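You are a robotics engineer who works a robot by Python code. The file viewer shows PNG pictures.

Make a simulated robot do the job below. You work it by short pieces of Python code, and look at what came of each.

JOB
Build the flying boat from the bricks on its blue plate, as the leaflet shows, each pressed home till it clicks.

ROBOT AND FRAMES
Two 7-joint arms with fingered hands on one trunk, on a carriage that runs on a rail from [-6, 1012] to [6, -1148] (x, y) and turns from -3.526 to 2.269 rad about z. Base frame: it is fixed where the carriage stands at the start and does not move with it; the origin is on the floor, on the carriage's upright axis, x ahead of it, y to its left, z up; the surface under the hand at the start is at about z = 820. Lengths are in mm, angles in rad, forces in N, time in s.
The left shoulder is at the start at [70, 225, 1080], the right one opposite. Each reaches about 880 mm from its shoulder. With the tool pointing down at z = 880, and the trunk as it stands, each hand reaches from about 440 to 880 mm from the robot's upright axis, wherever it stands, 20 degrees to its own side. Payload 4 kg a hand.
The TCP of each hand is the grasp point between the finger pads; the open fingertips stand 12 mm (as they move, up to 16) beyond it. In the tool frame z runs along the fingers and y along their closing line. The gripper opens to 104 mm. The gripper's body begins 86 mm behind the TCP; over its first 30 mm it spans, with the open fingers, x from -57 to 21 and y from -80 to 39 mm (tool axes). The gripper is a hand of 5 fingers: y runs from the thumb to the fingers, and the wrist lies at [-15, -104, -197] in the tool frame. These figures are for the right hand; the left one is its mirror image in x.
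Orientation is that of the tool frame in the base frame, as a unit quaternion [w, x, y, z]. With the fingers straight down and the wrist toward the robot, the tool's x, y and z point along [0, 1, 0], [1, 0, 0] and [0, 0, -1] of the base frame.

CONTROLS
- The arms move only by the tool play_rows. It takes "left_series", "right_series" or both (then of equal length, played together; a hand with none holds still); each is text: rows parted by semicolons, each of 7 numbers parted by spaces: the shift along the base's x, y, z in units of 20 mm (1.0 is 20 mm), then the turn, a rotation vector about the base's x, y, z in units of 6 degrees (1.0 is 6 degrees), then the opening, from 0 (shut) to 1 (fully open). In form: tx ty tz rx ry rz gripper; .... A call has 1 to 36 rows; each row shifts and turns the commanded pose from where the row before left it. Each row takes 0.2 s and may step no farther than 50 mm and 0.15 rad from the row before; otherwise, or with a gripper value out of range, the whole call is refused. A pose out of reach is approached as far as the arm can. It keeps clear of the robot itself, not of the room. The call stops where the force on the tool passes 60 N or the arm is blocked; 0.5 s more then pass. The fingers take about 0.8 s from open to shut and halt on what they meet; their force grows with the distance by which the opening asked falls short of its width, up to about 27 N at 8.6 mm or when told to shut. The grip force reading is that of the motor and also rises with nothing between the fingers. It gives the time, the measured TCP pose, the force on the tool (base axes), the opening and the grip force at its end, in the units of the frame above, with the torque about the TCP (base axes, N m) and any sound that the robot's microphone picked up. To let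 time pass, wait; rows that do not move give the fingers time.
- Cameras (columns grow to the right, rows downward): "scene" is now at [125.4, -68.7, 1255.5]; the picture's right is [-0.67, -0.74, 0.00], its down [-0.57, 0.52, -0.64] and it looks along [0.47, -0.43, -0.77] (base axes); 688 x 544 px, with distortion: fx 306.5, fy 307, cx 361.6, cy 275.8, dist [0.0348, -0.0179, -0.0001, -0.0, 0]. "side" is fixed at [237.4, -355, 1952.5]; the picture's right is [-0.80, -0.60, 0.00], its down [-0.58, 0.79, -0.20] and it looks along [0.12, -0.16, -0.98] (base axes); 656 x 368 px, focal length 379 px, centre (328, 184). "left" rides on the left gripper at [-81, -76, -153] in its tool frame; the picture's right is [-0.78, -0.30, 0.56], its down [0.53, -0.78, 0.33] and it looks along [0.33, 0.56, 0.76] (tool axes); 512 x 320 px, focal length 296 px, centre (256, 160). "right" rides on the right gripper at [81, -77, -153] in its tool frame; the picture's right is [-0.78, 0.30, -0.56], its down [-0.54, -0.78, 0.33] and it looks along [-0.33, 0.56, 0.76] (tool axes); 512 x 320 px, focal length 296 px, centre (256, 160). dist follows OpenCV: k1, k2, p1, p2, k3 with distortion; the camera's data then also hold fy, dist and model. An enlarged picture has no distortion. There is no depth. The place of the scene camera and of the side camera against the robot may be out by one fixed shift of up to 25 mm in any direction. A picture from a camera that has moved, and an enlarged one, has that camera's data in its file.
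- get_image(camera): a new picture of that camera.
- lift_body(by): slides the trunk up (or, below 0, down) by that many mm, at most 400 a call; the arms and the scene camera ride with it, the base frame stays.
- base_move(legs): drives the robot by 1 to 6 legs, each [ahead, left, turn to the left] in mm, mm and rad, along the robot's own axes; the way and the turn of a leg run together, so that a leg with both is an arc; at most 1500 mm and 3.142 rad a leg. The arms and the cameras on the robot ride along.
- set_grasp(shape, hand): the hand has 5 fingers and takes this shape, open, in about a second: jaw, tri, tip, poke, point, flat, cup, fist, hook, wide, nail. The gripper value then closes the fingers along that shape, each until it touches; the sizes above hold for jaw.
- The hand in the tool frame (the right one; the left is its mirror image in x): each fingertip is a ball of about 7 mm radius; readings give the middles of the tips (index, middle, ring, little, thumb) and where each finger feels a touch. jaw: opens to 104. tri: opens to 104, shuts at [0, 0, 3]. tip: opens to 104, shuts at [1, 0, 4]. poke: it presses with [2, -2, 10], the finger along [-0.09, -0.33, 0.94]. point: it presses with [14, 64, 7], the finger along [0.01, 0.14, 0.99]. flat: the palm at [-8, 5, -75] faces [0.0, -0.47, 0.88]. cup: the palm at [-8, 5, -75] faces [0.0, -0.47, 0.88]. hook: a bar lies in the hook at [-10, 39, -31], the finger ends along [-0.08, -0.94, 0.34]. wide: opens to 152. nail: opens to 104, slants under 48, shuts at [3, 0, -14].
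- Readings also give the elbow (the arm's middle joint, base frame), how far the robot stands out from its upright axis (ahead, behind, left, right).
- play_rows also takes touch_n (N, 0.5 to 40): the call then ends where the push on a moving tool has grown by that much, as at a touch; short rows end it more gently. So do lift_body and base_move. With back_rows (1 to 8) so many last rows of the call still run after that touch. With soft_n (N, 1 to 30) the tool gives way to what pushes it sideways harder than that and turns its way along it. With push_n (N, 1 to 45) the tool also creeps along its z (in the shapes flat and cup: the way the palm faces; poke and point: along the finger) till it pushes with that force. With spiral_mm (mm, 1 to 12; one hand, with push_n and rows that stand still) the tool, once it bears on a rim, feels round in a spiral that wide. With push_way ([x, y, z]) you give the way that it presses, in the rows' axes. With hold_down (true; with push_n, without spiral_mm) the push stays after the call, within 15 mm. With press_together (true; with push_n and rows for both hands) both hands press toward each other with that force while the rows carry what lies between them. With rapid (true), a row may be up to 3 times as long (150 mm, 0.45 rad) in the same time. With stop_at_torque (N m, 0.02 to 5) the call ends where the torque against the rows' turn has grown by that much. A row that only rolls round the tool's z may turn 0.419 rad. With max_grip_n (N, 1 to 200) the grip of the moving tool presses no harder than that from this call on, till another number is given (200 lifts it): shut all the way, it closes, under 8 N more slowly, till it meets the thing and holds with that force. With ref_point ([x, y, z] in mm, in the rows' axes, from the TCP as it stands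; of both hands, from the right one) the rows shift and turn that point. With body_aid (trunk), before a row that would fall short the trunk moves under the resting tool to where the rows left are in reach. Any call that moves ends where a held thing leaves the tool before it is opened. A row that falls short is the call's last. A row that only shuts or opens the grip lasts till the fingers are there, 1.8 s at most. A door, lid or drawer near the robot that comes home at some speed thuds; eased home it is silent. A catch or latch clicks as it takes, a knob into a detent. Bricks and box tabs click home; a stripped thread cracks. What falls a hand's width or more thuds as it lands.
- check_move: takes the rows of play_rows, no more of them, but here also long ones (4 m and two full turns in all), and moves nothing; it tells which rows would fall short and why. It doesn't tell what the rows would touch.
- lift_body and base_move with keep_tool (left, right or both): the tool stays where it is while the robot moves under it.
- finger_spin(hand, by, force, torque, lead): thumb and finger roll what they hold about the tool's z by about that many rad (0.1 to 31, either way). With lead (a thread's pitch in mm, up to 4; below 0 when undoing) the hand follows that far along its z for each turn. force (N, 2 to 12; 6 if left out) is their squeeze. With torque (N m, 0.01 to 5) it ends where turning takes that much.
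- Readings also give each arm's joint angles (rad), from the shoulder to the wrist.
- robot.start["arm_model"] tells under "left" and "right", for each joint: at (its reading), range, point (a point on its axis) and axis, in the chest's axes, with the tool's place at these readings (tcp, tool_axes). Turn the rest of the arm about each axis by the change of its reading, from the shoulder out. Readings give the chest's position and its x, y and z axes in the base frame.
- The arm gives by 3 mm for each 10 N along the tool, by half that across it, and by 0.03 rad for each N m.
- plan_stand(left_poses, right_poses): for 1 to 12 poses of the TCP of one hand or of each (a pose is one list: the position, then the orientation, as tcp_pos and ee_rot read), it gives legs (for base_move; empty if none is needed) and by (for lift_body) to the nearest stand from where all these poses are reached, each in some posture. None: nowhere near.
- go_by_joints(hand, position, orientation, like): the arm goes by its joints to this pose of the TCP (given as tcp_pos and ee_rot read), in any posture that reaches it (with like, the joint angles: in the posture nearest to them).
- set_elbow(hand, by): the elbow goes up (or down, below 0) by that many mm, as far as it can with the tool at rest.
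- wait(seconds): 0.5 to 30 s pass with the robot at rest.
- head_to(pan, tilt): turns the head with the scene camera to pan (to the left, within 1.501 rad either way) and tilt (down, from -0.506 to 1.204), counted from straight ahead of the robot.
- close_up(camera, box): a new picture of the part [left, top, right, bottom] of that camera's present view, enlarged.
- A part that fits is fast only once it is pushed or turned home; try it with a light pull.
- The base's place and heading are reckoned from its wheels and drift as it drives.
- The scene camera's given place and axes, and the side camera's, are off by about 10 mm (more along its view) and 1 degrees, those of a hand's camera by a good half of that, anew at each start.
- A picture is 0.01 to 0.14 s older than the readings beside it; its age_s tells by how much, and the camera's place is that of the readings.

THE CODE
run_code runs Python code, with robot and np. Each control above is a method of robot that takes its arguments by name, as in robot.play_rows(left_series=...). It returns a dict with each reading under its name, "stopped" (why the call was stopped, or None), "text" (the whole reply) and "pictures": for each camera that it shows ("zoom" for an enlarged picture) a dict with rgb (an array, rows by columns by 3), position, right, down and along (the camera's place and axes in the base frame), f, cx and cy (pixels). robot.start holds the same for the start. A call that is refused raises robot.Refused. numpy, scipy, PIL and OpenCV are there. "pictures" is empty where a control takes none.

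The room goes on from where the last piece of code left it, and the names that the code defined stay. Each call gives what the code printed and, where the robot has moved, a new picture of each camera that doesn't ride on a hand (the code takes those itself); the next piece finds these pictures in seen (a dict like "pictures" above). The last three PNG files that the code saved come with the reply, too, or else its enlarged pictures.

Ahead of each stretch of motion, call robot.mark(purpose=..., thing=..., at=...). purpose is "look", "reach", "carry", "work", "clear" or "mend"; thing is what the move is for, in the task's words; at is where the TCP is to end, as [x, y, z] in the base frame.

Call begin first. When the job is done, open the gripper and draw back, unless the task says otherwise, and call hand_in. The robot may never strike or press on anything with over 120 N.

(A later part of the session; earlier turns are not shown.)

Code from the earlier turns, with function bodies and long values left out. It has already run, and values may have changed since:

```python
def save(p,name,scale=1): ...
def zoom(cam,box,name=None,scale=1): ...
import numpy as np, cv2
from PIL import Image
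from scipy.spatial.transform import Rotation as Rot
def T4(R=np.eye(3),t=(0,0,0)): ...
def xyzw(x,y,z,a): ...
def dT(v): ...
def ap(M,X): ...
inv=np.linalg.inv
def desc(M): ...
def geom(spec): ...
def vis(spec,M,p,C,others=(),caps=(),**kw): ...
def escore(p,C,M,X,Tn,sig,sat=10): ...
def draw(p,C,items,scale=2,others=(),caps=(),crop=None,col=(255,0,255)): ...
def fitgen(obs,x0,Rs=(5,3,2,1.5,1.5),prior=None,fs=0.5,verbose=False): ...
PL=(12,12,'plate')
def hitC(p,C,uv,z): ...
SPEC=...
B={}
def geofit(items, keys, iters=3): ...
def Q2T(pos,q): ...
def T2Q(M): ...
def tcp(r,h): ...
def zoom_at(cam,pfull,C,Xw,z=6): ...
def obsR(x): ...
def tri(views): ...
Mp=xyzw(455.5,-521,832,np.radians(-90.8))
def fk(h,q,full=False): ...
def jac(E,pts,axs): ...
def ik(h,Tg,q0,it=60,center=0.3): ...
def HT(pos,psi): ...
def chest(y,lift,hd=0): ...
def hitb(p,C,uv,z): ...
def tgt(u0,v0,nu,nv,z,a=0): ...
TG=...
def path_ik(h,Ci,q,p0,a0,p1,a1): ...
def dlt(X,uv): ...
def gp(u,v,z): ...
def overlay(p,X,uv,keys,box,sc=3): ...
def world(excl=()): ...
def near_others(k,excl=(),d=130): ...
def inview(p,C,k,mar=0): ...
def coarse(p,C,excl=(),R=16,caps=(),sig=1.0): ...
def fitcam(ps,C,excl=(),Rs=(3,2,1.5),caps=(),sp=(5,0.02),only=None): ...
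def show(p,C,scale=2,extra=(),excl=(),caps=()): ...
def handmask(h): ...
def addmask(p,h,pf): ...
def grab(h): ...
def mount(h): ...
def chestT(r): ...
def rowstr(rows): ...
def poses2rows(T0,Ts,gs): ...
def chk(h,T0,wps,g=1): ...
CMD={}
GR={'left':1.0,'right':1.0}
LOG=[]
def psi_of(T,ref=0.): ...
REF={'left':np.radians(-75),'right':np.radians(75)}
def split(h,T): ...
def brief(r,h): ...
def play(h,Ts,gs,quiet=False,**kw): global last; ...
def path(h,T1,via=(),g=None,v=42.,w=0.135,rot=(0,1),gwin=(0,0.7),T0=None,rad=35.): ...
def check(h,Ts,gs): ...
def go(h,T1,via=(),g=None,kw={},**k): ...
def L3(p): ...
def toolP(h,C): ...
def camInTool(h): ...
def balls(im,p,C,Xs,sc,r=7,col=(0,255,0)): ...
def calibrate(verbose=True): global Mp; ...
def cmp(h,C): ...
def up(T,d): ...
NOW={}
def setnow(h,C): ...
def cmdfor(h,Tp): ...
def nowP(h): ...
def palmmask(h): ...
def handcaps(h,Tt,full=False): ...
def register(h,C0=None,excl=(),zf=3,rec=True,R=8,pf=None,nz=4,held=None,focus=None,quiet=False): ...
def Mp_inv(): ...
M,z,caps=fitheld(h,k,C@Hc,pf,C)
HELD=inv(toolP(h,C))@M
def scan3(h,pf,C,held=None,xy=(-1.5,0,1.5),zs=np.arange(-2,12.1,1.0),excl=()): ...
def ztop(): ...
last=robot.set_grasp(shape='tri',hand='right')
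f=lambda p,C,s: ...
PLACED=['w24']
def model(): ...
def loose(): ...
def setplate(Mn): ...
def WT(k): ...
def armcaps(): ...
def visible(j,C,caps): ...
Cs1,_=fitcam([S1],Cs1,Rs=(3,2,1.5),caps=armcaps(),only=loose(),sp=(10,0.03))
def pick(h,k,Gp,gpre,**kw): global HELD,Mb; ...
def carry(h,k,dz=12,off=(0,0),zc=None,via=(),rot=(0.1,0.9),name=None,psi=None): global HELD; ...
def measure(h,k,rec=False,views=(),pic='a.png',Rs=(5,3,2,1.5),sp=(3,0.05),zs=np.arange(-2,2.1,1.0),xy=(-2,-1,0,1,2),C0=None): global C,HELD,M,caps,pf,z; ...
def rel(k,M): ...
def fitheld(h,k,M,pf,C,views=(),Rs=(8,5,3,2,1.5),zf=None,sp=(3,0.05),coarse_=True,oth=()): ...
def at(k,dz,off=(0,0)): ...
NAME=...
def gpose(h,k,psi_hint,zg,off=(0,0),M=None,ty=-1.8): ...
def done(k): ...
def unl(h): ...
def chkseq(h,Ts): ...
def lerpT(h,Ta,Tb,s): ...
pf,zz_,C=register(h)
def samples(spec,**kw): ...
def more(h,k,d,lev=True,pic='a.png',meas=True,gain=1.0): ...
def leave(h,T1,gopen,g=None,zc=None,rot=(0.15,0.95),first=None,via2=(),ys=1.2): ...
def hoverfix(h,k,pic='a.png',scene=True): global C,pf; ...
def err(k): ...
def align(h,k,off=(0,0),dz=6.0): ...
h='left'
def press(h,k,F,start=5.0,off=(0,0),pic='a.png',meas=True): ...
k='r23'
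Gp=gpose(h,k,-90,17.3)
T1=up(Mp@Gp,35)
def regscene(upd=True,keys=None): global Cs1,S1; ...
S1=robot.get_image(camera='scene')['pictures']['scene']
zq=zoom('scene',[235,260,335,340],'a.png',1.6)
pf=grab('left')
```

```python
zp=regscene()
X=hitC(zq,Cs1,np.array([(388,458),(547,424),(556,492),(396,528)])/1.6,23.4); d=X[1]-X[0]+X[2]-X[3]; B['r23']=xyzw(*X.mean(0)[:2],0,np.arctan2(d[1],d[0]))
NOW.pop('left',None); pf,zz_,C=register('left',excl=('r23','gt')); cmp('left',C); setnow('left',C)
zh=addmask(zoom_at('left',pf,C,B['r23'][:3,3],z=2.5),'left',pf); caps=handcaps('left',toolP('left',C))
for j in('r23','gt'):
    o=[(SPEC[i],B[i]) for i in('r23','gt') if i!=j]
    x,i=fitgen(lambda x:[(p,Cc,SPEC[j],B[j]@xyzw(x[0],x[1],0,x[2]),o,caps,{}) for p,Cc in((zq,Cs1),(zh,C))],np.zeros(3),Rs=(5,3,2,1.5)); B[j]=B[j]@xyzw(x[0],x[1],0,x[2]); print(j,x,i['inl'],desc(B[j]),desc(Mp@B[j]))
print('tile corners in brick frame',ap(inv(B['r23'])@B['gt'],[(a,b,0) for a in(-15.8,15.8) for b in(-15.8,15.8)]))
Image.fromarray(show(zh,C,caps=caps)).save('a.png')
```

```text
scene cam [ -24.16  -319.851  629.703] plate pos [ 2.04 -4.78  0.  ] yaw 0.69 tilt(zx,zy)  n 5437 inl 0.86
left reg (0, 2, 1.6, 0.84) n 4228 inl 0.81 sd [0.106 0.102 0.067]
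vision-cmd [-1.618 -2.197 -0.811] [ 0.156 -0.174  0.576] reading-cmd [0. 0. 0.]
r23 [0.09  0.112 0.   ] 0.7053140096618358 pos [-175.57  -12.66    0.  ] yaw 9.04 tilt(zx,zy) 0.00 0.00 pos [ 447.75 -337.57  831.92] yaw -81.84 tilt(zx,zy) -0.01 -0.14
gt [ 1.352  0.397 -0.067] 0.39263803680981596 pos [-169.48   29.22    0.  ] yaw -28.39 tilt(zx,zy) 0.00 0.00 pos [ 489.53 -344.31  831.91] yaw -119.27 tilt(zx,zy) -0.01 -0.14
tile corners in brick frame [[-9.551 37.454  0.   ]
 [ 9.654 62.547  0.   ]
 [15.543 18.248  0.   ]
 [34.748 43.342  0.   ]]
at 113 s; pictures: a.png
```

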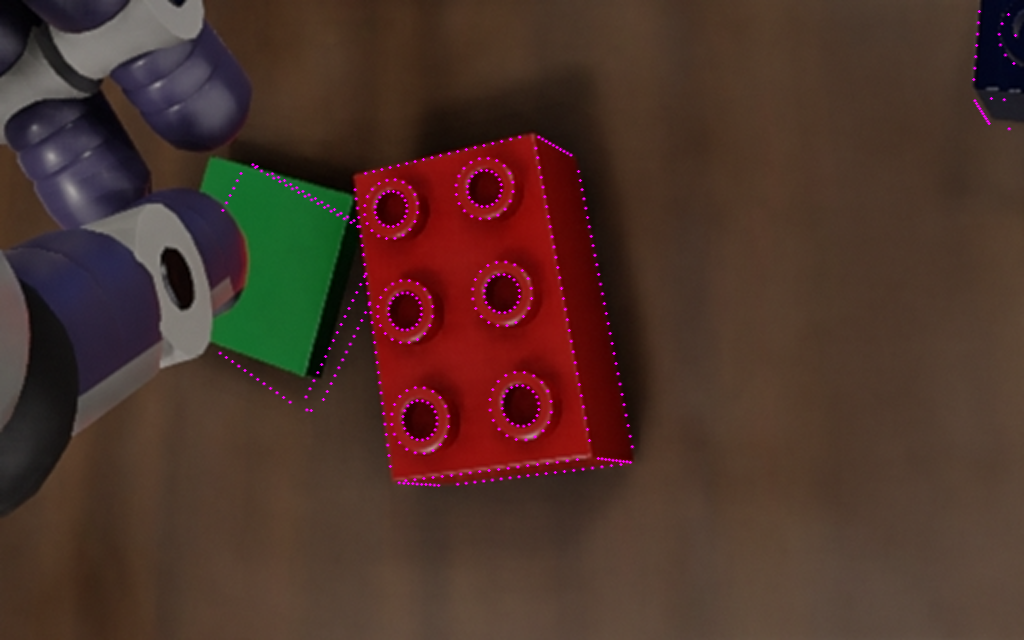

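```python
X=hitC(zq,Cs1,np.array([(641,260),(596,389),(450,363)])/1.6,6.2); d=X[1]-X[2]; B['gt']=xyzw(*((X[0]+X[2])/2)[:2],0,np.arctan2(d[1],d[0]))
j='gt'; x,i=fitgen(lambda x:[(p,Cc,SPEC[j],B[j]@xyzw(x[0],x[1],0,x[2]),[(SPEC['r23'],B['r23'])],cp,{}) for p,Cc,cp in((zq,Cs1,caps),(zh,C,caps))],np.zeros(3),Rs=(3,2,1.5)); B[j]=B[j]@xyzw(x[0],x[1],0,x[2]); print(j,x,i['inl'],desc(B[j]))
print('tile corners in brick frame',ap(inv(B['r23'])@B['gt'],[(a,b,0) for a in(-15.8,15.8) for b in(-15.8,15.8)]).round(1).tolist())
h='left';k='r23'; Gp=gpose(h,k,-81,16.0,ty=-1.0)
robot.mark(purpose='mend',thing=NAME[k],at=L3((Mp@Gp)[:3,3]))
r=go(h,cmdfor(h,up(Gp,30)),g=0.64,gwin=(0,0.6))
hoverfix(h,k,scene=False,pic=None)
Gp=gpose(h,k,-81,16.0,ty=-1.0); r=pick(h,k,Gp,0.57,max_grip_n=17)
def inhand(h,k,pic='a.png'):
    global HELD
    pf=grab(h); Tt=nowP(h) if h in NOW else inv(Mp)@CMD[h]; Cc=Tt@camInTool(h)
    Mm,z,caps=fitheld(h,k,Tt@HELD,pf,Cc,Rs=(5,3,2,1.5)); Hn=inv(Tt)@Mm; print('  moved in hand',desc(inv(HELD)@Hn),'| tool in brick',inv(Hn)[:3,3]); HELD=Hn
    if pic: Image.fromarray(draw(z,Cc,[(SPEC[k],Mm)],caps=caps)).save(pic)
inhand(h,k,pic=None)
r=go(h,up(CMD[h],15)); inhand(h,k)
```

```text
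gt [ 0.027 -0.393 -0.001] 0.6863905325443787 pos [-166.16   33.04    0.  ] yaw -16.18 tilt(zx,zy) 0.00 0.00
tile corners in brick frame [[-4.5, 36.1, 0.0], [8.9, 64.7, 0.0], [24.0, 22.6, 0.0], [37.5, 51.2, 0.0]]
t 114.1 stop: None | pos [448.0, -334.8, 878.4] psi -82.4 F [0.3, -0.3, 0.2] M [-0.01, 0.03, 0.03] w 68.2 gf 0.1 q [1.45, 0.83, -2.07, 1.84, 1.78, -0.46, -0.71]
    left joints allow a turn about the tool's z of : [2.793, 0.0]
left reg (-1, 1, 1.57, 0.86) n 3643 inl 0.79 sd [0.081 0.099 0.079]
vision-cmd [-1.591 -0.274 -0.8  ] [-0.224 -0.113  0.091] reading-cmd [-1.223 -0.31  -0.333]
brick refit [-0.008 -0.024] -0.07 inl 0.77
tool in brick pos [-2.85  0.23 45.91] yaw 89.59 tilt(zx,zy) 0.31 -0.13
t 116.8 stop: None | pos [448.6, -337.2, 847.4] psi -82.1 F [0.4, -0.3, 0.2] M [0.0, 0.0, 0.02] w 41.6 gf 17.2 q [1.43, 0.79, -2.11, 1.8, 1.78, -0.4, -0.71]
    left_mean force : [0.04, 0.19, 0.22]
    left_touch : [[-9.0, 24.0, 3.3], [9.5, 23.8, 4.8], None, None, [-0.3, -23.1, 3.0]]
    right_mean force : [-0.17, 0.37, 0.04]
    left joints allow a turn about the tool's z of : [2.793, 0.0]
[[-8.8, 28.8, 4.1], [10.0, 28.9, 3.8], [0.0, -28.5, 3.2]]
held fit n 537 inl 0.82 med 0.25 sd [0.142 0.106 0.182] [0.117 0.169 0.093]
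  moved in hand pos [-0.09  0.17  0.18] yaw 0.48 tilt(zx,zy) 0.12 -0.35 | tool in brick [-0.94  -0.071 15.82 ]
t 117.8 stop: None | pos [446.8, -336.9, 863.9] psi -82.1 F [-0.2, 0.0, -0.2] M [0.02, 0.01, 0.0] w 41.4 gf 16.5 q [1.46, 0.8, -2.11, 1.83, 1.76, -0.42, -0.67]
    left_touch : [[-9.3, 24.3, 4.1], [8.7, 24.1, 4.1], None, None, [-0.4, -22.3, 2.9]]
    left joints allow a turn about the tool's z of : [2.967, 0.0]
held fit n 537 inl 0.76 med 0.26 sd [0.15  0.102 0.19 ] [0.116 0.169 0.095]
  moved in hand pos [ 0.03 -0.17 -0.05] yaw -0.17 tilt(zx,zy) 0.02 0.33 | tool in brick [-0.978  0.002 15.871]
at 118 s; pictures: scene, side, a.png
```

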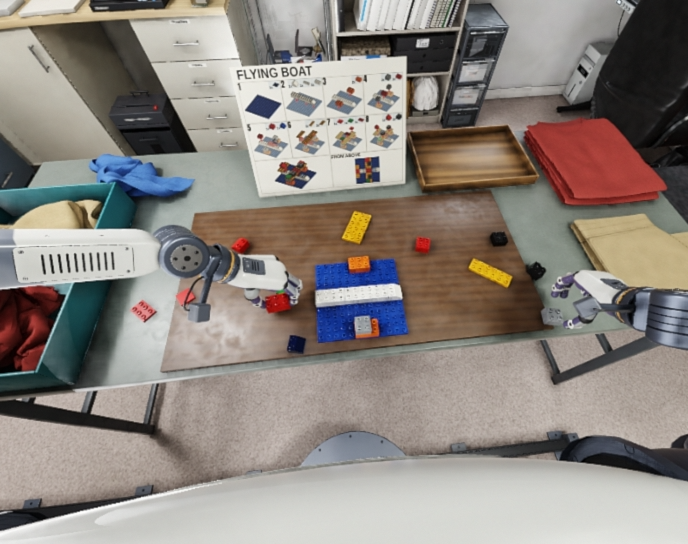

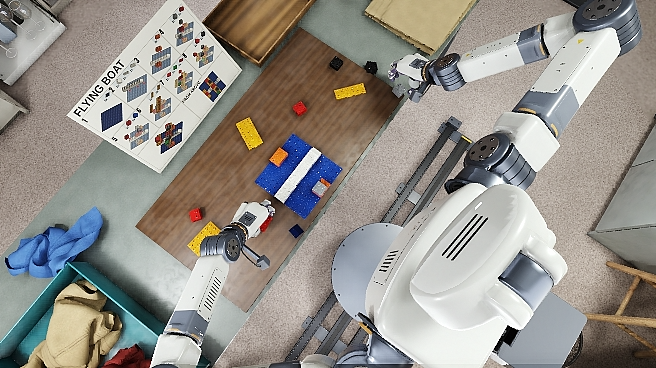

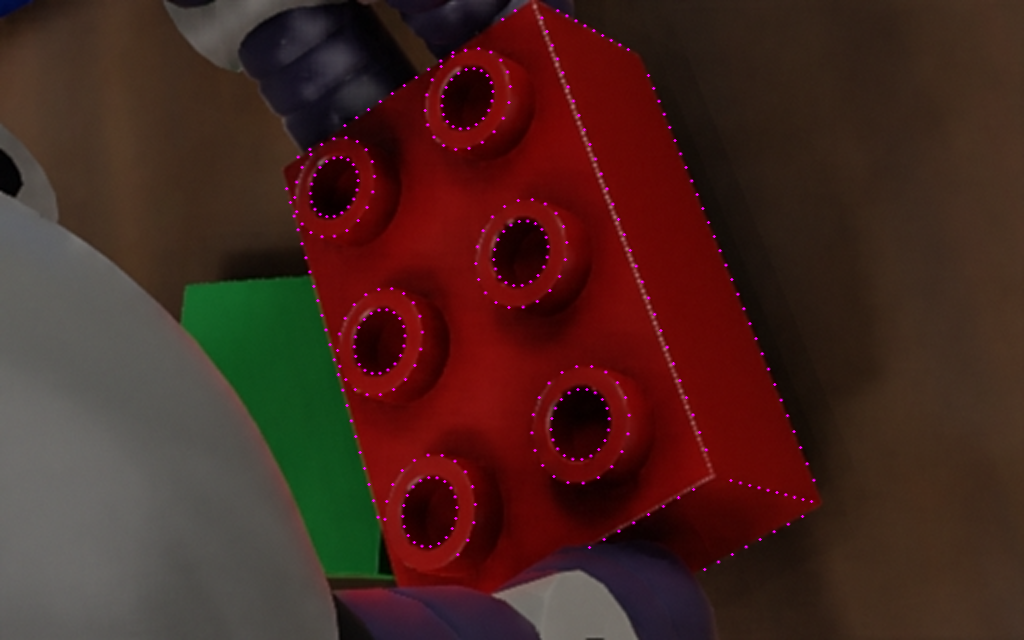

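```python
NOW.pop(h); r=carry(h,k,dz=10,psi=-90,zc=905)
M=measure(h,k,rec=True); calibrate(False); cmp(h,C); align(h,k)
```

```text
psi -82.00532611970362 -> -90.5097155286991
t 120.0 stop: None | pos [450.3, -522.8, 880.6] psi -90.3 F [0.6, 0.1, 0.0] M [0.0, 0.0, 0.01] w 41.4 gf 16.8 q [1.46, 0.3, -2.05, 1.63, 1.7, -0.44, -0.4]
    left_touch : [[-8.9, 24.6, 3.9], [9.4, 24.1, 4.1], None, None, [0.2, -22.4, 2.7]]
    left joints allow a turn about the tool's z of : [2.618, 0.0]
[[-8.8, 28.8, 4.1], [10.0, 28.9, 3.8], [0.0, -28.5, 3.2]]
scan [ 1.49  0.   -1.   -2.  ] left reg None n 3152 inl 0.75 sd [0.109 0.094 0.042]
held fit n 535 inl 0.78 med 0.26 sd [0.134 0.097 0.172] [0.113 0.165 0.088]
  vs target pos [ 0.64 -0.51  6.63] yaw 0.13 tilt(zx,zy) -0.26 -0.18 | moved in hand pos [ 0.26  0.5  -0.42] yaw -0.09 tilt(zx,zy) -0.20 -0.36
vision-cmd [-1.058 -0.313 -2.917] [-0.056  0.194  0.217] reading-cmd [-2.648 -0.432 -2.253]
at 120 s; pictures: scene, side, a.png
```

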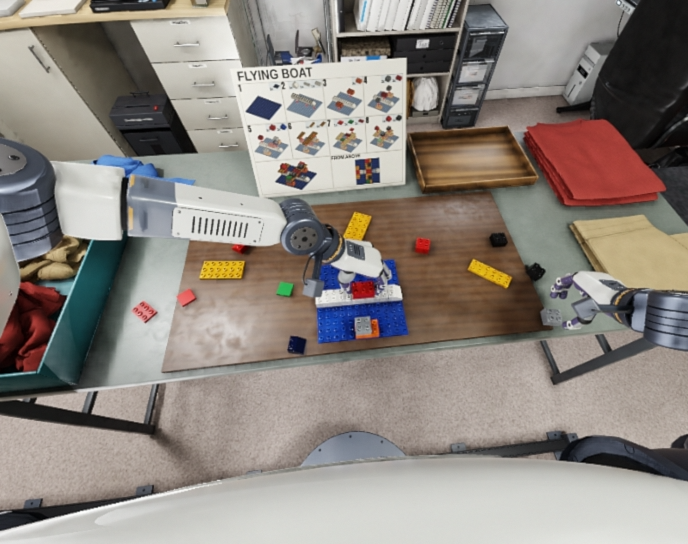

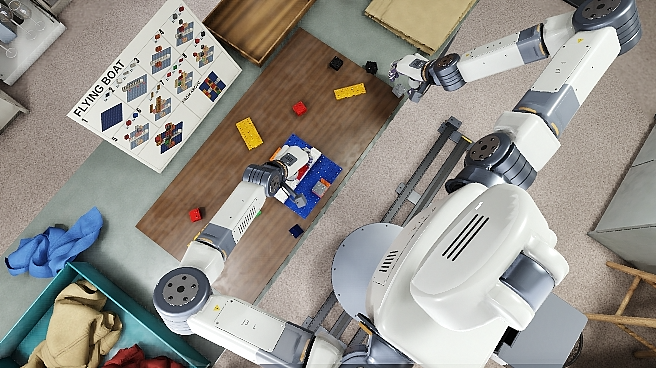

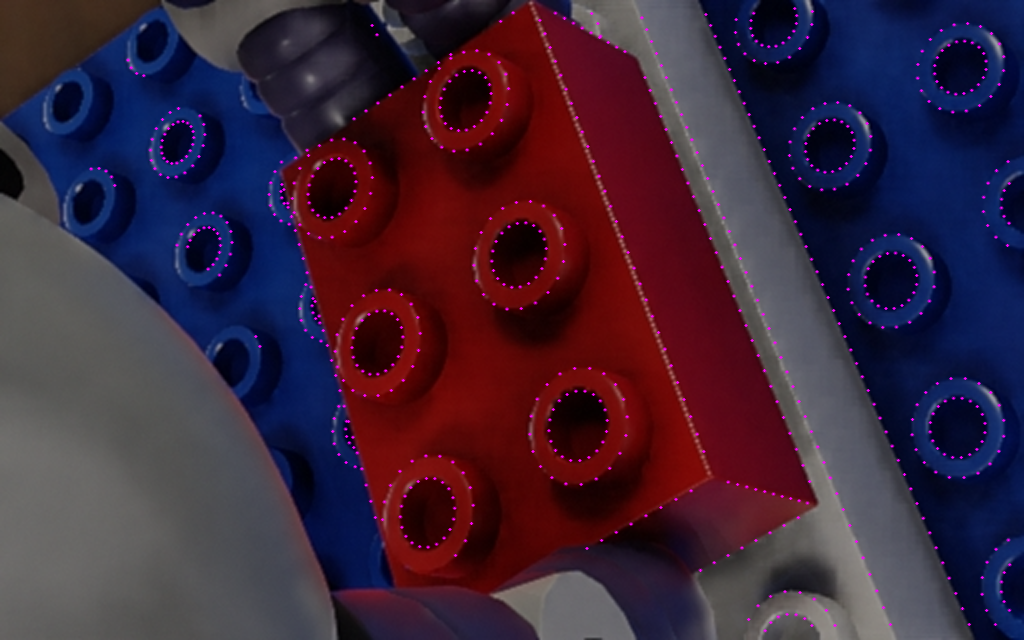

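```python
def resync(h,C,a=0.5):
    T=Mp@toolP(h,C); CMD[h]=CMD[h].copy(); CMD[h][:3,3]+=a*(T[:3,3]-CMD[h][:3,3])
    CMD[h][:3,:3]=Rot.from_rotvec(0.3*Rot.from_matrix(T[:3,:3]@CMD[h][:3,:3].T).as_rotvec()).as_matrix()@CMD[h][:3,:3]; setnow(h,C)
resync(h,C,0.6)
r=press(h,k,21)
```

```text
t 122.7 stop: None | pos [451.4, -523.2, 872.7] psi -90.7 F [-1.5, 2.7, 16.6] M [0.01, 0.01, 0.02] w 41.4 gf 16.8 q [1.43, 0.3, -2.04, 1.61, 1.7, -0.45, -0.45]
    left_mean force : [-1.43, 1.68, 16.02]
    left_touch : [[-8.6, 25.3, 5.0], [9.3, 23.1, 4.1], None, None, [0.2, -24.1, 2.6]]
    right_mean force : [-0.02, -0.16, -0.52]
    left joints allow a turn about the tool's z of : [2.618, 0.0]
[[-8.0, 28.4, 4.5], [8.6, 27.4, 4.7], [0.0, -28.6, 2.6]]
scan [ 1.56  1.    1.   -1.  ] left reg None n 3012 inl 0.76 sd [0.1   0.09  0.042]
held fit n 517 inl 0.79 med 0.24 sd [0.129 0.097 0.166] [0.11  0.164 0.086]
  vs target pos [0.43 0.6  0.61] yaw -0.08 tilt(zx,zy) -0.45 0.22 | moved in hand pos [-0.48 -0.22  1.31] yaw 0.15 tilt(zx,zy) 0.15 0.64
at 123 s; pictures: scene, side, a.png
```

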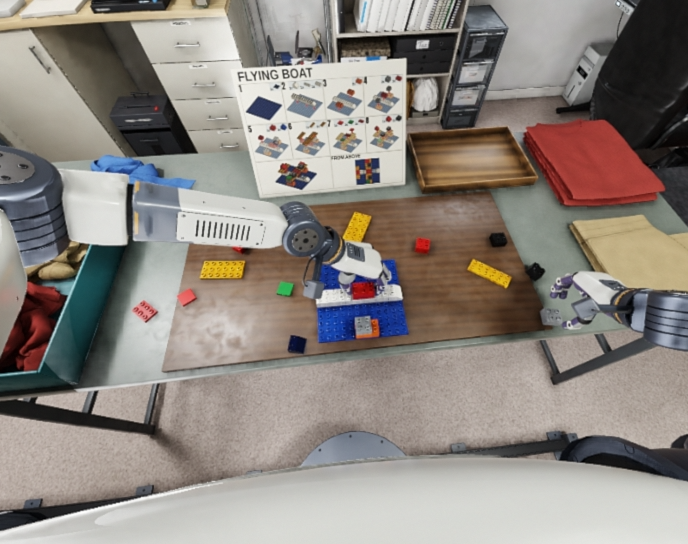

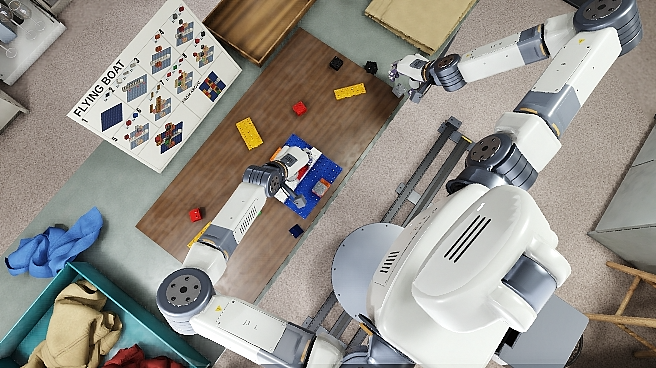

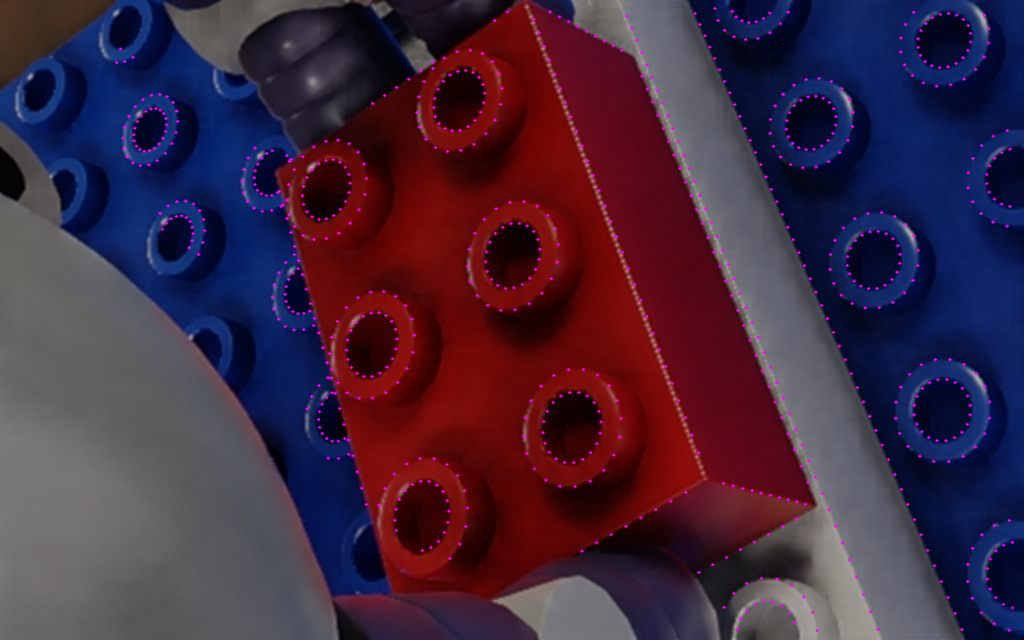

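```python
def more(h,k,d,lev=True,pic='a.png',meas=True,gain=1.0,**kw):
    T0=CMD[h].copy(); Ts=[]; n=max(2,int(np.ceil(d/1.5)))
    Rl=Mp[:3,:3]@(WT(k)[:3,:3]@M[:3,:3].T)@Mp[:3,:3].T; rv=Rot.from_matrix(Rl).as_rotvec()*(gain if lev else 0); rv[2]=0
    pc=ap(T0,HELD[:3,3])
    for s in list(np.arange(1,n+1)/n)+[1,1]:
        R=Rot.from_rotvec(rv*s).as_matrix(); Ts.append(up(T4(R,pc-R@pc)@T0,-d*s))
    r=play(h,Ts,[GR[h]]*len(Ts),**kw); print(np.array(r[h+'_fingertips'])[[0,1,4]].tolist())
    if meas: measure(h,k,C0=at(k,0)@camInTool(h),zs=np.arange(-4,5,1.),pic=pic)
    return r
r=more(h,k,5,max_grip_n=200)
```

```text
t 124.0 stop: None | pos [451.3, -523.5, 872.5] psi -90.3 F [-0.2, 4.0, 22.7] M [-0.19, 0.14, 0.04] w 39.3 gf 27.0 q [1.44, 0.3, -2.05, 1.61, 1.69, -0.44, -0.42]
    left_mean force : [-0.25, 3.51, 23.11]
    left_touch : [[-10.0, 25.4, 6.5], [7.7, 24.2, 2.8], None, None, [-0.1, -23.8, 3.5]]
    right_mean force : [0.23, -0.01, -0.1]
    left joints allow a turn about the tool's z of : [2.618, 0.0]
[[-8.0, 28.4, 4.5], [8.6, 27.7, 3.5], [-0.1, -28.4, 2.7]]
scan [ 1.47  2.    1.   -1.  ] left reg None n 2995 inl 0.77 sd [0.1   0.088 0.041]
held fit n 518 inl 0.74 med 0.24 sd [0.121 0.096 0.164] [0.11  0.154 0.086]
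  vs target pos [0.45 0.62 0.54] yaw -0.11 tilt(zx,zy) -0.50 0.11 | moved in hand pos [-0.29  0.07  0.16] yaw -0.44 tilt(zx,zy) -0.30 -0.03
at 124 s; pictures: scene, side, a.png
```

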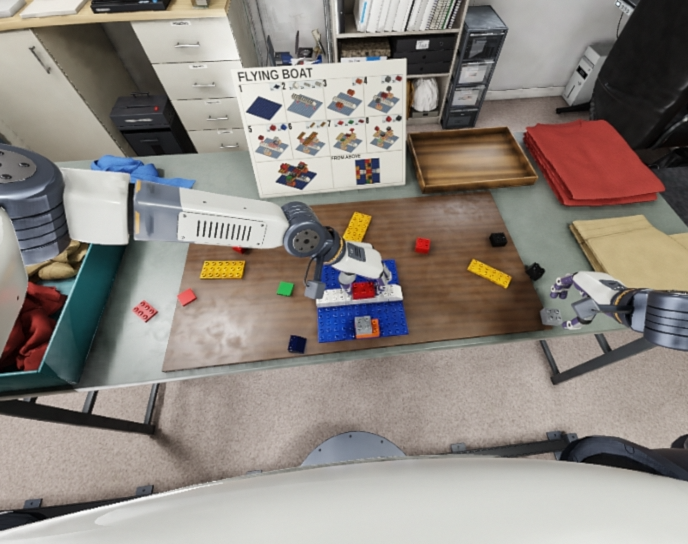

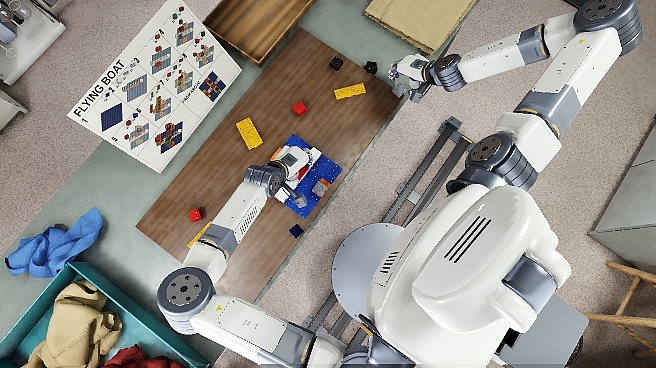

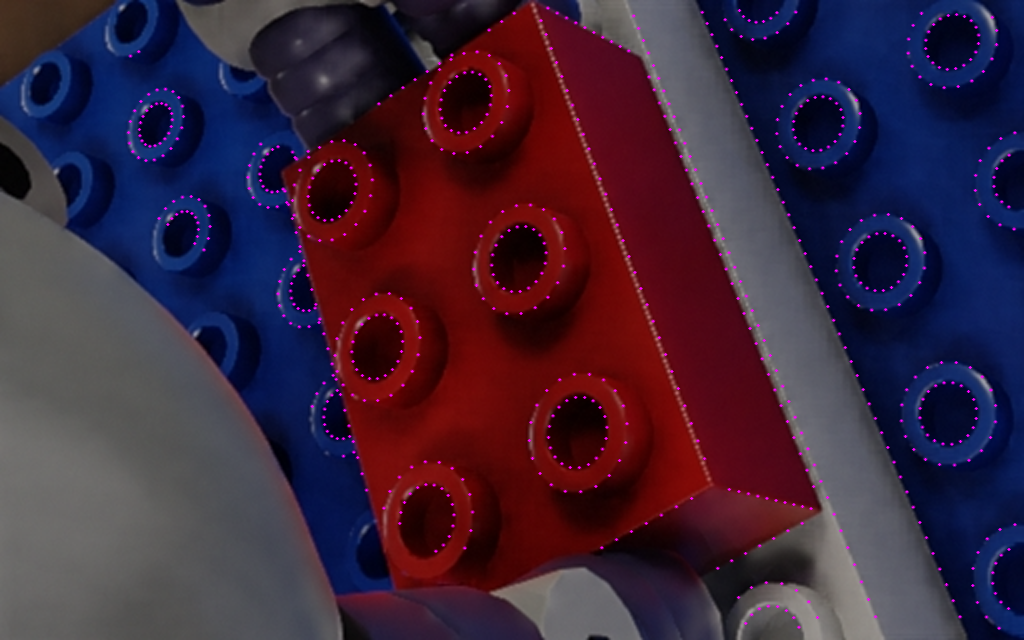

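```python
def totop(h,k,gopen,hz=None,ty=-7.0,off=(0,0),ys=0.5):
    """let go, rise over the part and shut the fingers"""
    hh=geom(SPEC[k])[2]+(4.2 if SPEC[k][2]!='tile' else 0)
    T0=CMD[h].copy(); F=np.array(last.get(h+'_mean force',last[h+'_force'])); Ta=up(T0,unl(h)); Ta[:2,3]+=F[:2]*0.25; Tb=Ta@T4(t=(0,ys,0))
    NOW[h]=(NOW[h][0],up(Ta,1.2))
    a=psi_of(Mp@NOW[h][0],REF[h]); Mk=B['pl']@TG[k]
    Tt=gpose(h,k,np.degrees(a),hh+11+(hz or 8),M=Mk,ty=ty,off=off); T1=cmdfor(h,Tt)
    Tm=Tb.copy(); Tm[2,3]=Tb[2,3]*0.45+T1[2,3]*0.55; Tn=T1.copy(); Tn[:2,3]=(Tb[:2,3]+T1[:2,3])/2
    r=play(h,[T4(T0[:3,:3],(T0[:3,3]+Ta[:3,3])/2),Ta,Tb,Tb,Tm,Tn,T1,T1],[GR[h],GR[h],gopen,gopen,gopen,gopen,gopen/2,0.0]); print(np.array(r[h+'_fingertips'])[[0,1,4]].tolist()); return Tt
def look(h,k,M0=None,pic='a.png',zs=np.arange(-3,3.1,1.),Tt=None):
    """pose of a part on the model, with the hand off it or on top of it"""
    global pf,C,M,z,caps
    C0=(Tt if Tt is not None else nowP(h) if h in NOW else inv(Mp)@CMD[h])@camInTool(h); M0=WT(k) if M0 is None else M0
    pf=grab(h); ex=tuple(loose()); Hc=inv(C0)@M0
    C0,b=scan3(h,pf,C0,(k,Hc),xy=(-2,-1,0,1,2),zs=zs,excl=ex); print('scan',b,end=' ')
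    pf,zz_,C=register(h,C0=C0,held=(k,inv(C0)@M0),R=0,rec=False,pf=pf,excl=ex)
    M,z,caps=fitheld(h,k,M0,pf,C,Rs=(6,4,3,2,1.5),coarse_=False,oth=[(SPEC[j],B[j]) for j in PLACED if j!=k],sp=(1,0.03)); setnow(h,C)
    print('  vs target',desc(rel(k,M)),'| tool over part',ap(inv(WT(k)),toolP(h,C)[:3,3]))
    if pic: Image.fromarray(draw(z,C,[(SPEC[k],M)]+[(s,Mm) for j,s,Mm in world() if inview(z,C,j) and j!=k],caps=caps)).save(pic)
Tt=totop(h,k,0.58); look(h,k)
```

```text
t 128.3 stop: None | pos [452.5, -515.7, 897.9] psi -90.6 F [0.3, 0.6, -0.1] M [0.01, 0.0, 0.0] w 0.0 gf 14.2 q [1.5, 0.33, -2.05, 1.67, 1.7, -0.48, -0.39]
    left joints allow a turn about the tool's z of : [2.618, 0.0]
[[-9.6, 2.3, 4.1], [8.1, 2.5, 5.2], [-0.2, -7.4, 2.8]]
scan [ 1.15 -2.    0.   -3.  ] left reg None n 3628 inl 0.44 sd [0.173 0.163 0.066]
held fit n 331 inl 0.62 med 0.19 sd [0.269 0.172 0.487] [0.183 0.344 0.14 ]
  vs target pos [-0.5  -1.08  5.53] yaw -1.05 tilt(zx,zy) -3.30 -0.83 | tool over part [-8.672 -0.208 40.052]
at 129 s; pictures: scene, side, a.png
```

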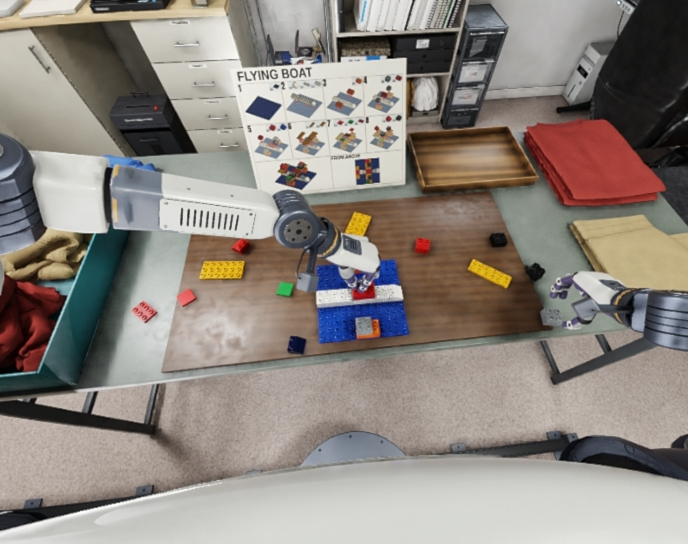

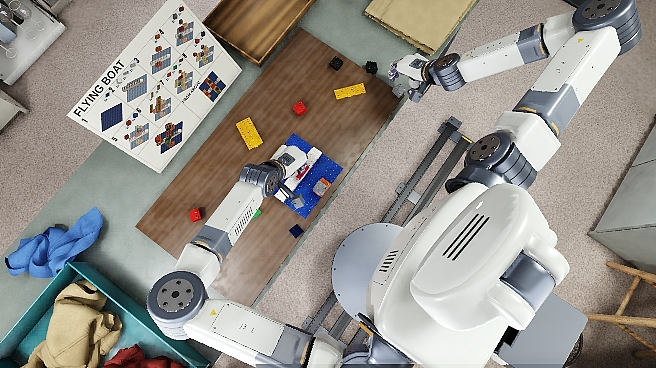

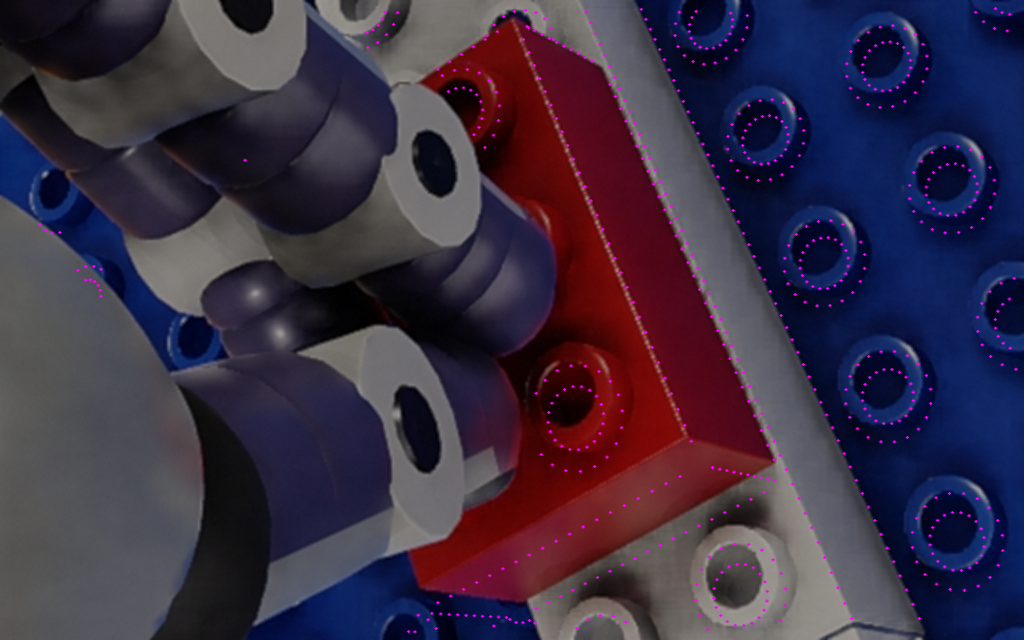

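```python
def scanw(h,pf,C,held,ex,R=6,zs=(-2,0,2)):
    C1,b=scan3(h,pf,C,held,xy=np.arange(-R,R+.1,1.5),zs=zs,excl=ex)
    C2,b2=scan3(h,pf,C1,held,xy=(-0.7,0,0.7),zs=(-1,0,1),excl=ex); return C2,np.r_[b2[0],b[1:]+b2[1:]]
def look(h,k,M0=None,pic='a.png',zs=(-2,0,2),Tt=None):
    global pf,C,M,z,caps
    C0=(Tt if Tt is not None else nowP(h) if h in NOW else inv(Mp)@CMD[h])@camInTool(h); M0=WT(k) if M0 is None else M0
    pf=grab(h); ex=tuple(loose()); Hc=inv(C0)@M0
    C0,b=scanw(h,pf,C0,(k,Hc),ex,zs=zs); print('scan',b,end=' ')
    pf,zz_,C=register(h,C0=C0,held=(k,inv(C0)@M0),R=0,rec=False,pf=pf,excl=ex)
    M,z,caps=fitheld(h,k,M0,pf,C,Rs=(6,4,3,2,1.5),coarse_=False,oth=[(SPEC[j],B[j]) for j in PLACED if j!=k],sp=(1,0.03)); setnow(h,C)
    print('  vs target',desc(rel(k,M)),'| tool over part',ap(inv(WT(k)),toolP(h,C)[:3,3]))
    if pic: Image.fromarray(draw(z,C,[(SPEC[k],M)]+[(s,Mm) for j,s,Mm in world() if inview(z,C,j) and j!=k],caps=caps)).save(pic)
look(h,k,Tt=Tt)
```

```text
scan [ 1.54 -3.8   0.   -3.  ] left reg None n 3671 inl 0.75 sd [0.111 0.09  0.036]
held fit n 326 inl 0.80 med 0.19 sd [0.128 0.102 0.281] [0.158 0.187 0.09 ]
  vs target pos [0.45 0.67 0.36] yaw 0.03 tilt(zx,zy) -0.08 -0.13 | tool over part [-10.481  -0.121  40.114]
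at 129 s; pictures: a.png
```

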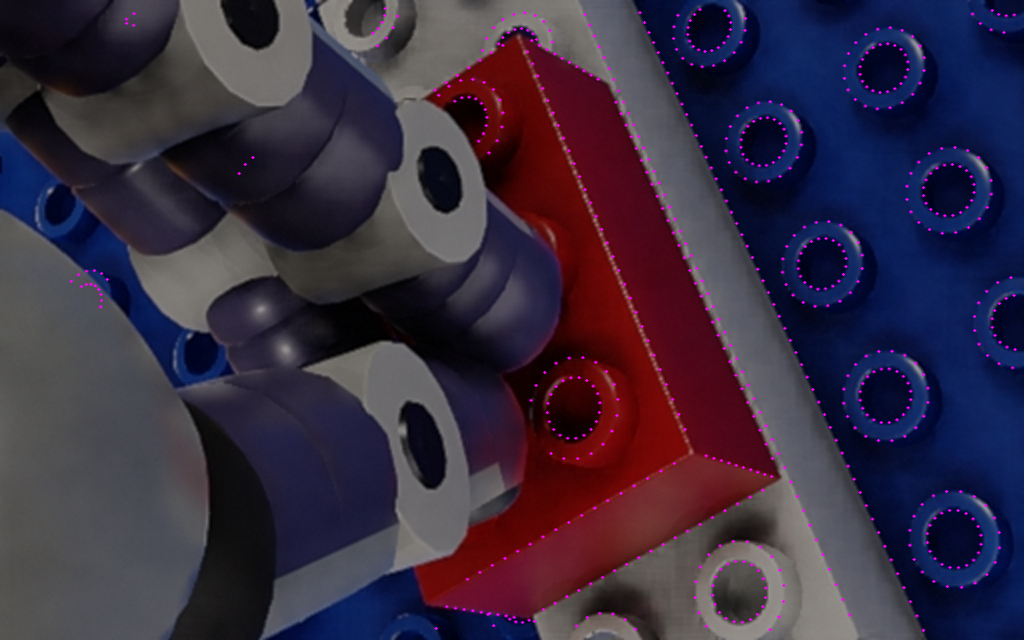

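```python
def toppress(h,k,F,ty=-2.4,off=(0,0),zc=None):
    hh=geom(SPEC[k])[2]+(4.2 if SPEC[k][2]!='tile' else 0)
    a=np.degrees(psi_of(Mp@NOW[h][0],REF[h])); Tt=gpose(h,k,a,zc or hh+11.5,M=WT(k),ty=ty,off=off); zn=nowP(h)[2,3]-Tt[2,3]
    ds=([max(4.5,zn-1),4.2] if zn>3.5 else [])+list(np.linspace(min(2.5,zn),-F*0.5,int(F*0.5/2)+3))+[-F*0.5]*2
    r=play(h,[cmdfor(h,up(Tt,d)) for d in ds],[GR[h]]*len(ds)); print(np.array(r[h+'_fingertips'])[[0,1,4]].tolist()); return Tt
Tt=toppress(h,k,22); look(h,k,Tt=Tt)
```

```text
t 131.1 stop: None | pos [452.6, -525.5, 892.4] psi -90.6 F [-0.7, -0.7, 19.6] M [-0.09, 0.12, 0.0] w 0.0 gf 26.7 q [1.47, 0.31, -2.03, 1.64, 1.7, -0.47, -0.41]
    left_mean force : [-1.73, 0.53, 19.14]
    right_mean force : [-0.04, 0.19, 0.15]
    left joints allow a turn about the tool's z of : [2.618, 0.0]
    heard : click
[[-7.3, 0.1, 2.4], [8.6, 0.3, 2.9], [0.0, -1.2, 1.5]]
scan [ 1.51  2.2   0.   -1.  ] left reg None n 3457 inl 0.76 sd [0.116 0.101 0.043]
held fit n 306 inl 0.69 med 0.30 sd [0.175 0.169 0.241] [0.253 0.244 0.107]
  vs target pos [ 0.18  0.54 -0.44] yaw 0.05 tilt(zx,zy) -0.10 -0.85 | tool over part [-0.477  0.211 33.923]
at 131 s; pictures: scene, side, a.png
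```

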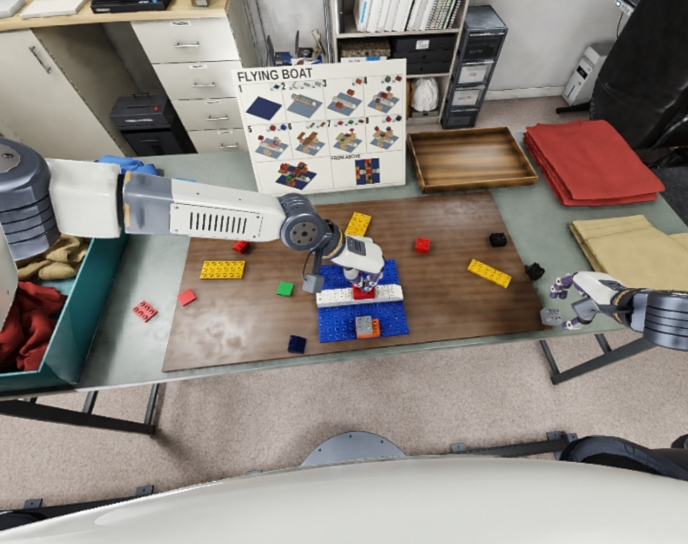

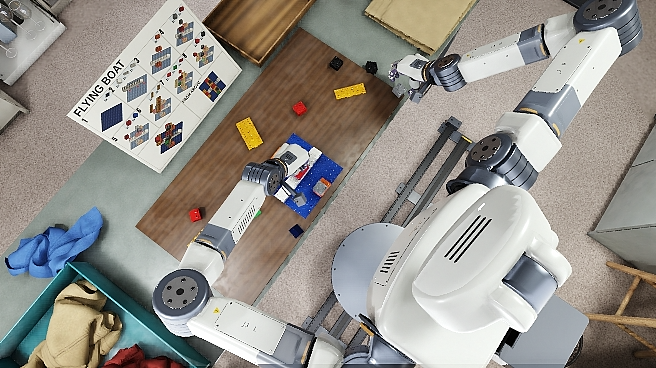

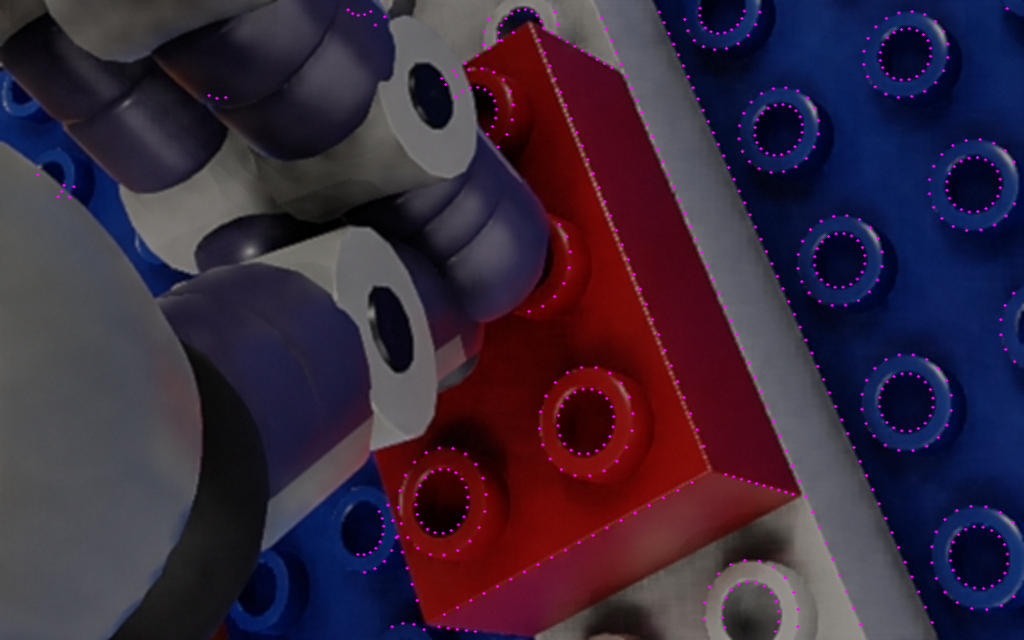

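```python
def rise(h,T1,g,zc=None,rot=(0.15,0.95),via2=(),gwin=(0.25,0.8)):
    """after a press on top: rise and go on"""
    T0=CMD[h].copy(); Ta=up(T0,unl(h)+2); zc=zc or max(ztop()+35,Ta[2,3]+25)
    via=[[Ta[0,3],Ta[1,3],zc]]+list(via2)+([[T1[0,3],T1[1,3],max(zc,T1[2,3]+20)]] if T1[2,3]<zc-5 else [])
    Ts,gs=path(h,T1,via,g,T0=Ta,rot=rot,gwin=gwin,rad=20); Ts=[T4(T0[:3,:3],(T0[:3,3]+Ta[:3,3])/2),Ta]+Ts; gs=[GR[h]]*2+gs
    for i in range(0,len(Ts),36):
        if not check(h,Ts[i:i+36],gs[i:i+36]): raise RuntimeError('short')
        r=play(h,Ts[i:i+36],gs[i:i+36])
        if r['stopped']: raise RuntimeError(r['stopped'])
    NOW.pop(h,None); return r
done(k)
Gp=gpose(h,'bsl',-12,14,off=(-1,0)); T1=up(Mp@Gp,38)
robot.mark(purpose='clear',thing=NAME['r23'],at=L3(T1[:3,3]))
r=rise(h,T1,0.5,rot=(0.1,0.9))
def regscene2():
    for _ in range(2): zp=regscene()
    return zp
zp=regscene2()
h='right';k='grB'; hoverfix(h,k,scene=False); resync(h,C)
Gp=gpose(h,k,-12,15); Tp=Mp@WT(k)@inv(inv(Gp)@B[k])
for a in(0,90): chkseq(h,[Mp@Gp,up(Mp@Gp,80),HT(Tp[:3,3]+[0,0,45],np.radians(a)),HT(Tp[:3,3],np.radians(a))])
```

```text
t 135.4 stop: None | pos [354.4, -375.6, 883.4] psi -11.8 F [0.1, 0.4, -0.2] M [-0.01, 0.01, 0.0] w 51.4 gf 0.1 q [1.02, 0.71, -1.86, 2.36, 0.16, -1.47, 1.62]
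    left joints allow a turn about the tool's z of : [1.222, -1.222]
scene cam [ -24.125 -319.881  628.913] plate pos [ 4.04 -5.13  0.  ] yaw 0.62 tilt(zx,zy)  n 6214 inl 0.83
scene cam [ -24.176 -319.883  628.9  ] plate pos [ 4.05 -5.12  0.  ] yaw 0.62 tilt(zx,zy)  n 6254 inl 0.83
right reg (2, 0, 1.72, 0.9) n 1639 inl 0.75 sd [0.225 0.244 0.131]
vision-cmd [-0.638  1.42  -0.224] [0.367 0.249 0.053] reading-cmd [-1.145  2.732  0.724]
brick refit [0.002 0.008] 0.21 inl 0.91
tool in brick pos [-1.12 -2.41 56.78] yaw 179.89 tilt(zx,zy) -0.34 -0.32
every row is in reach
every row is in reach
at 135 s; pictures: scene, side, a.png
```

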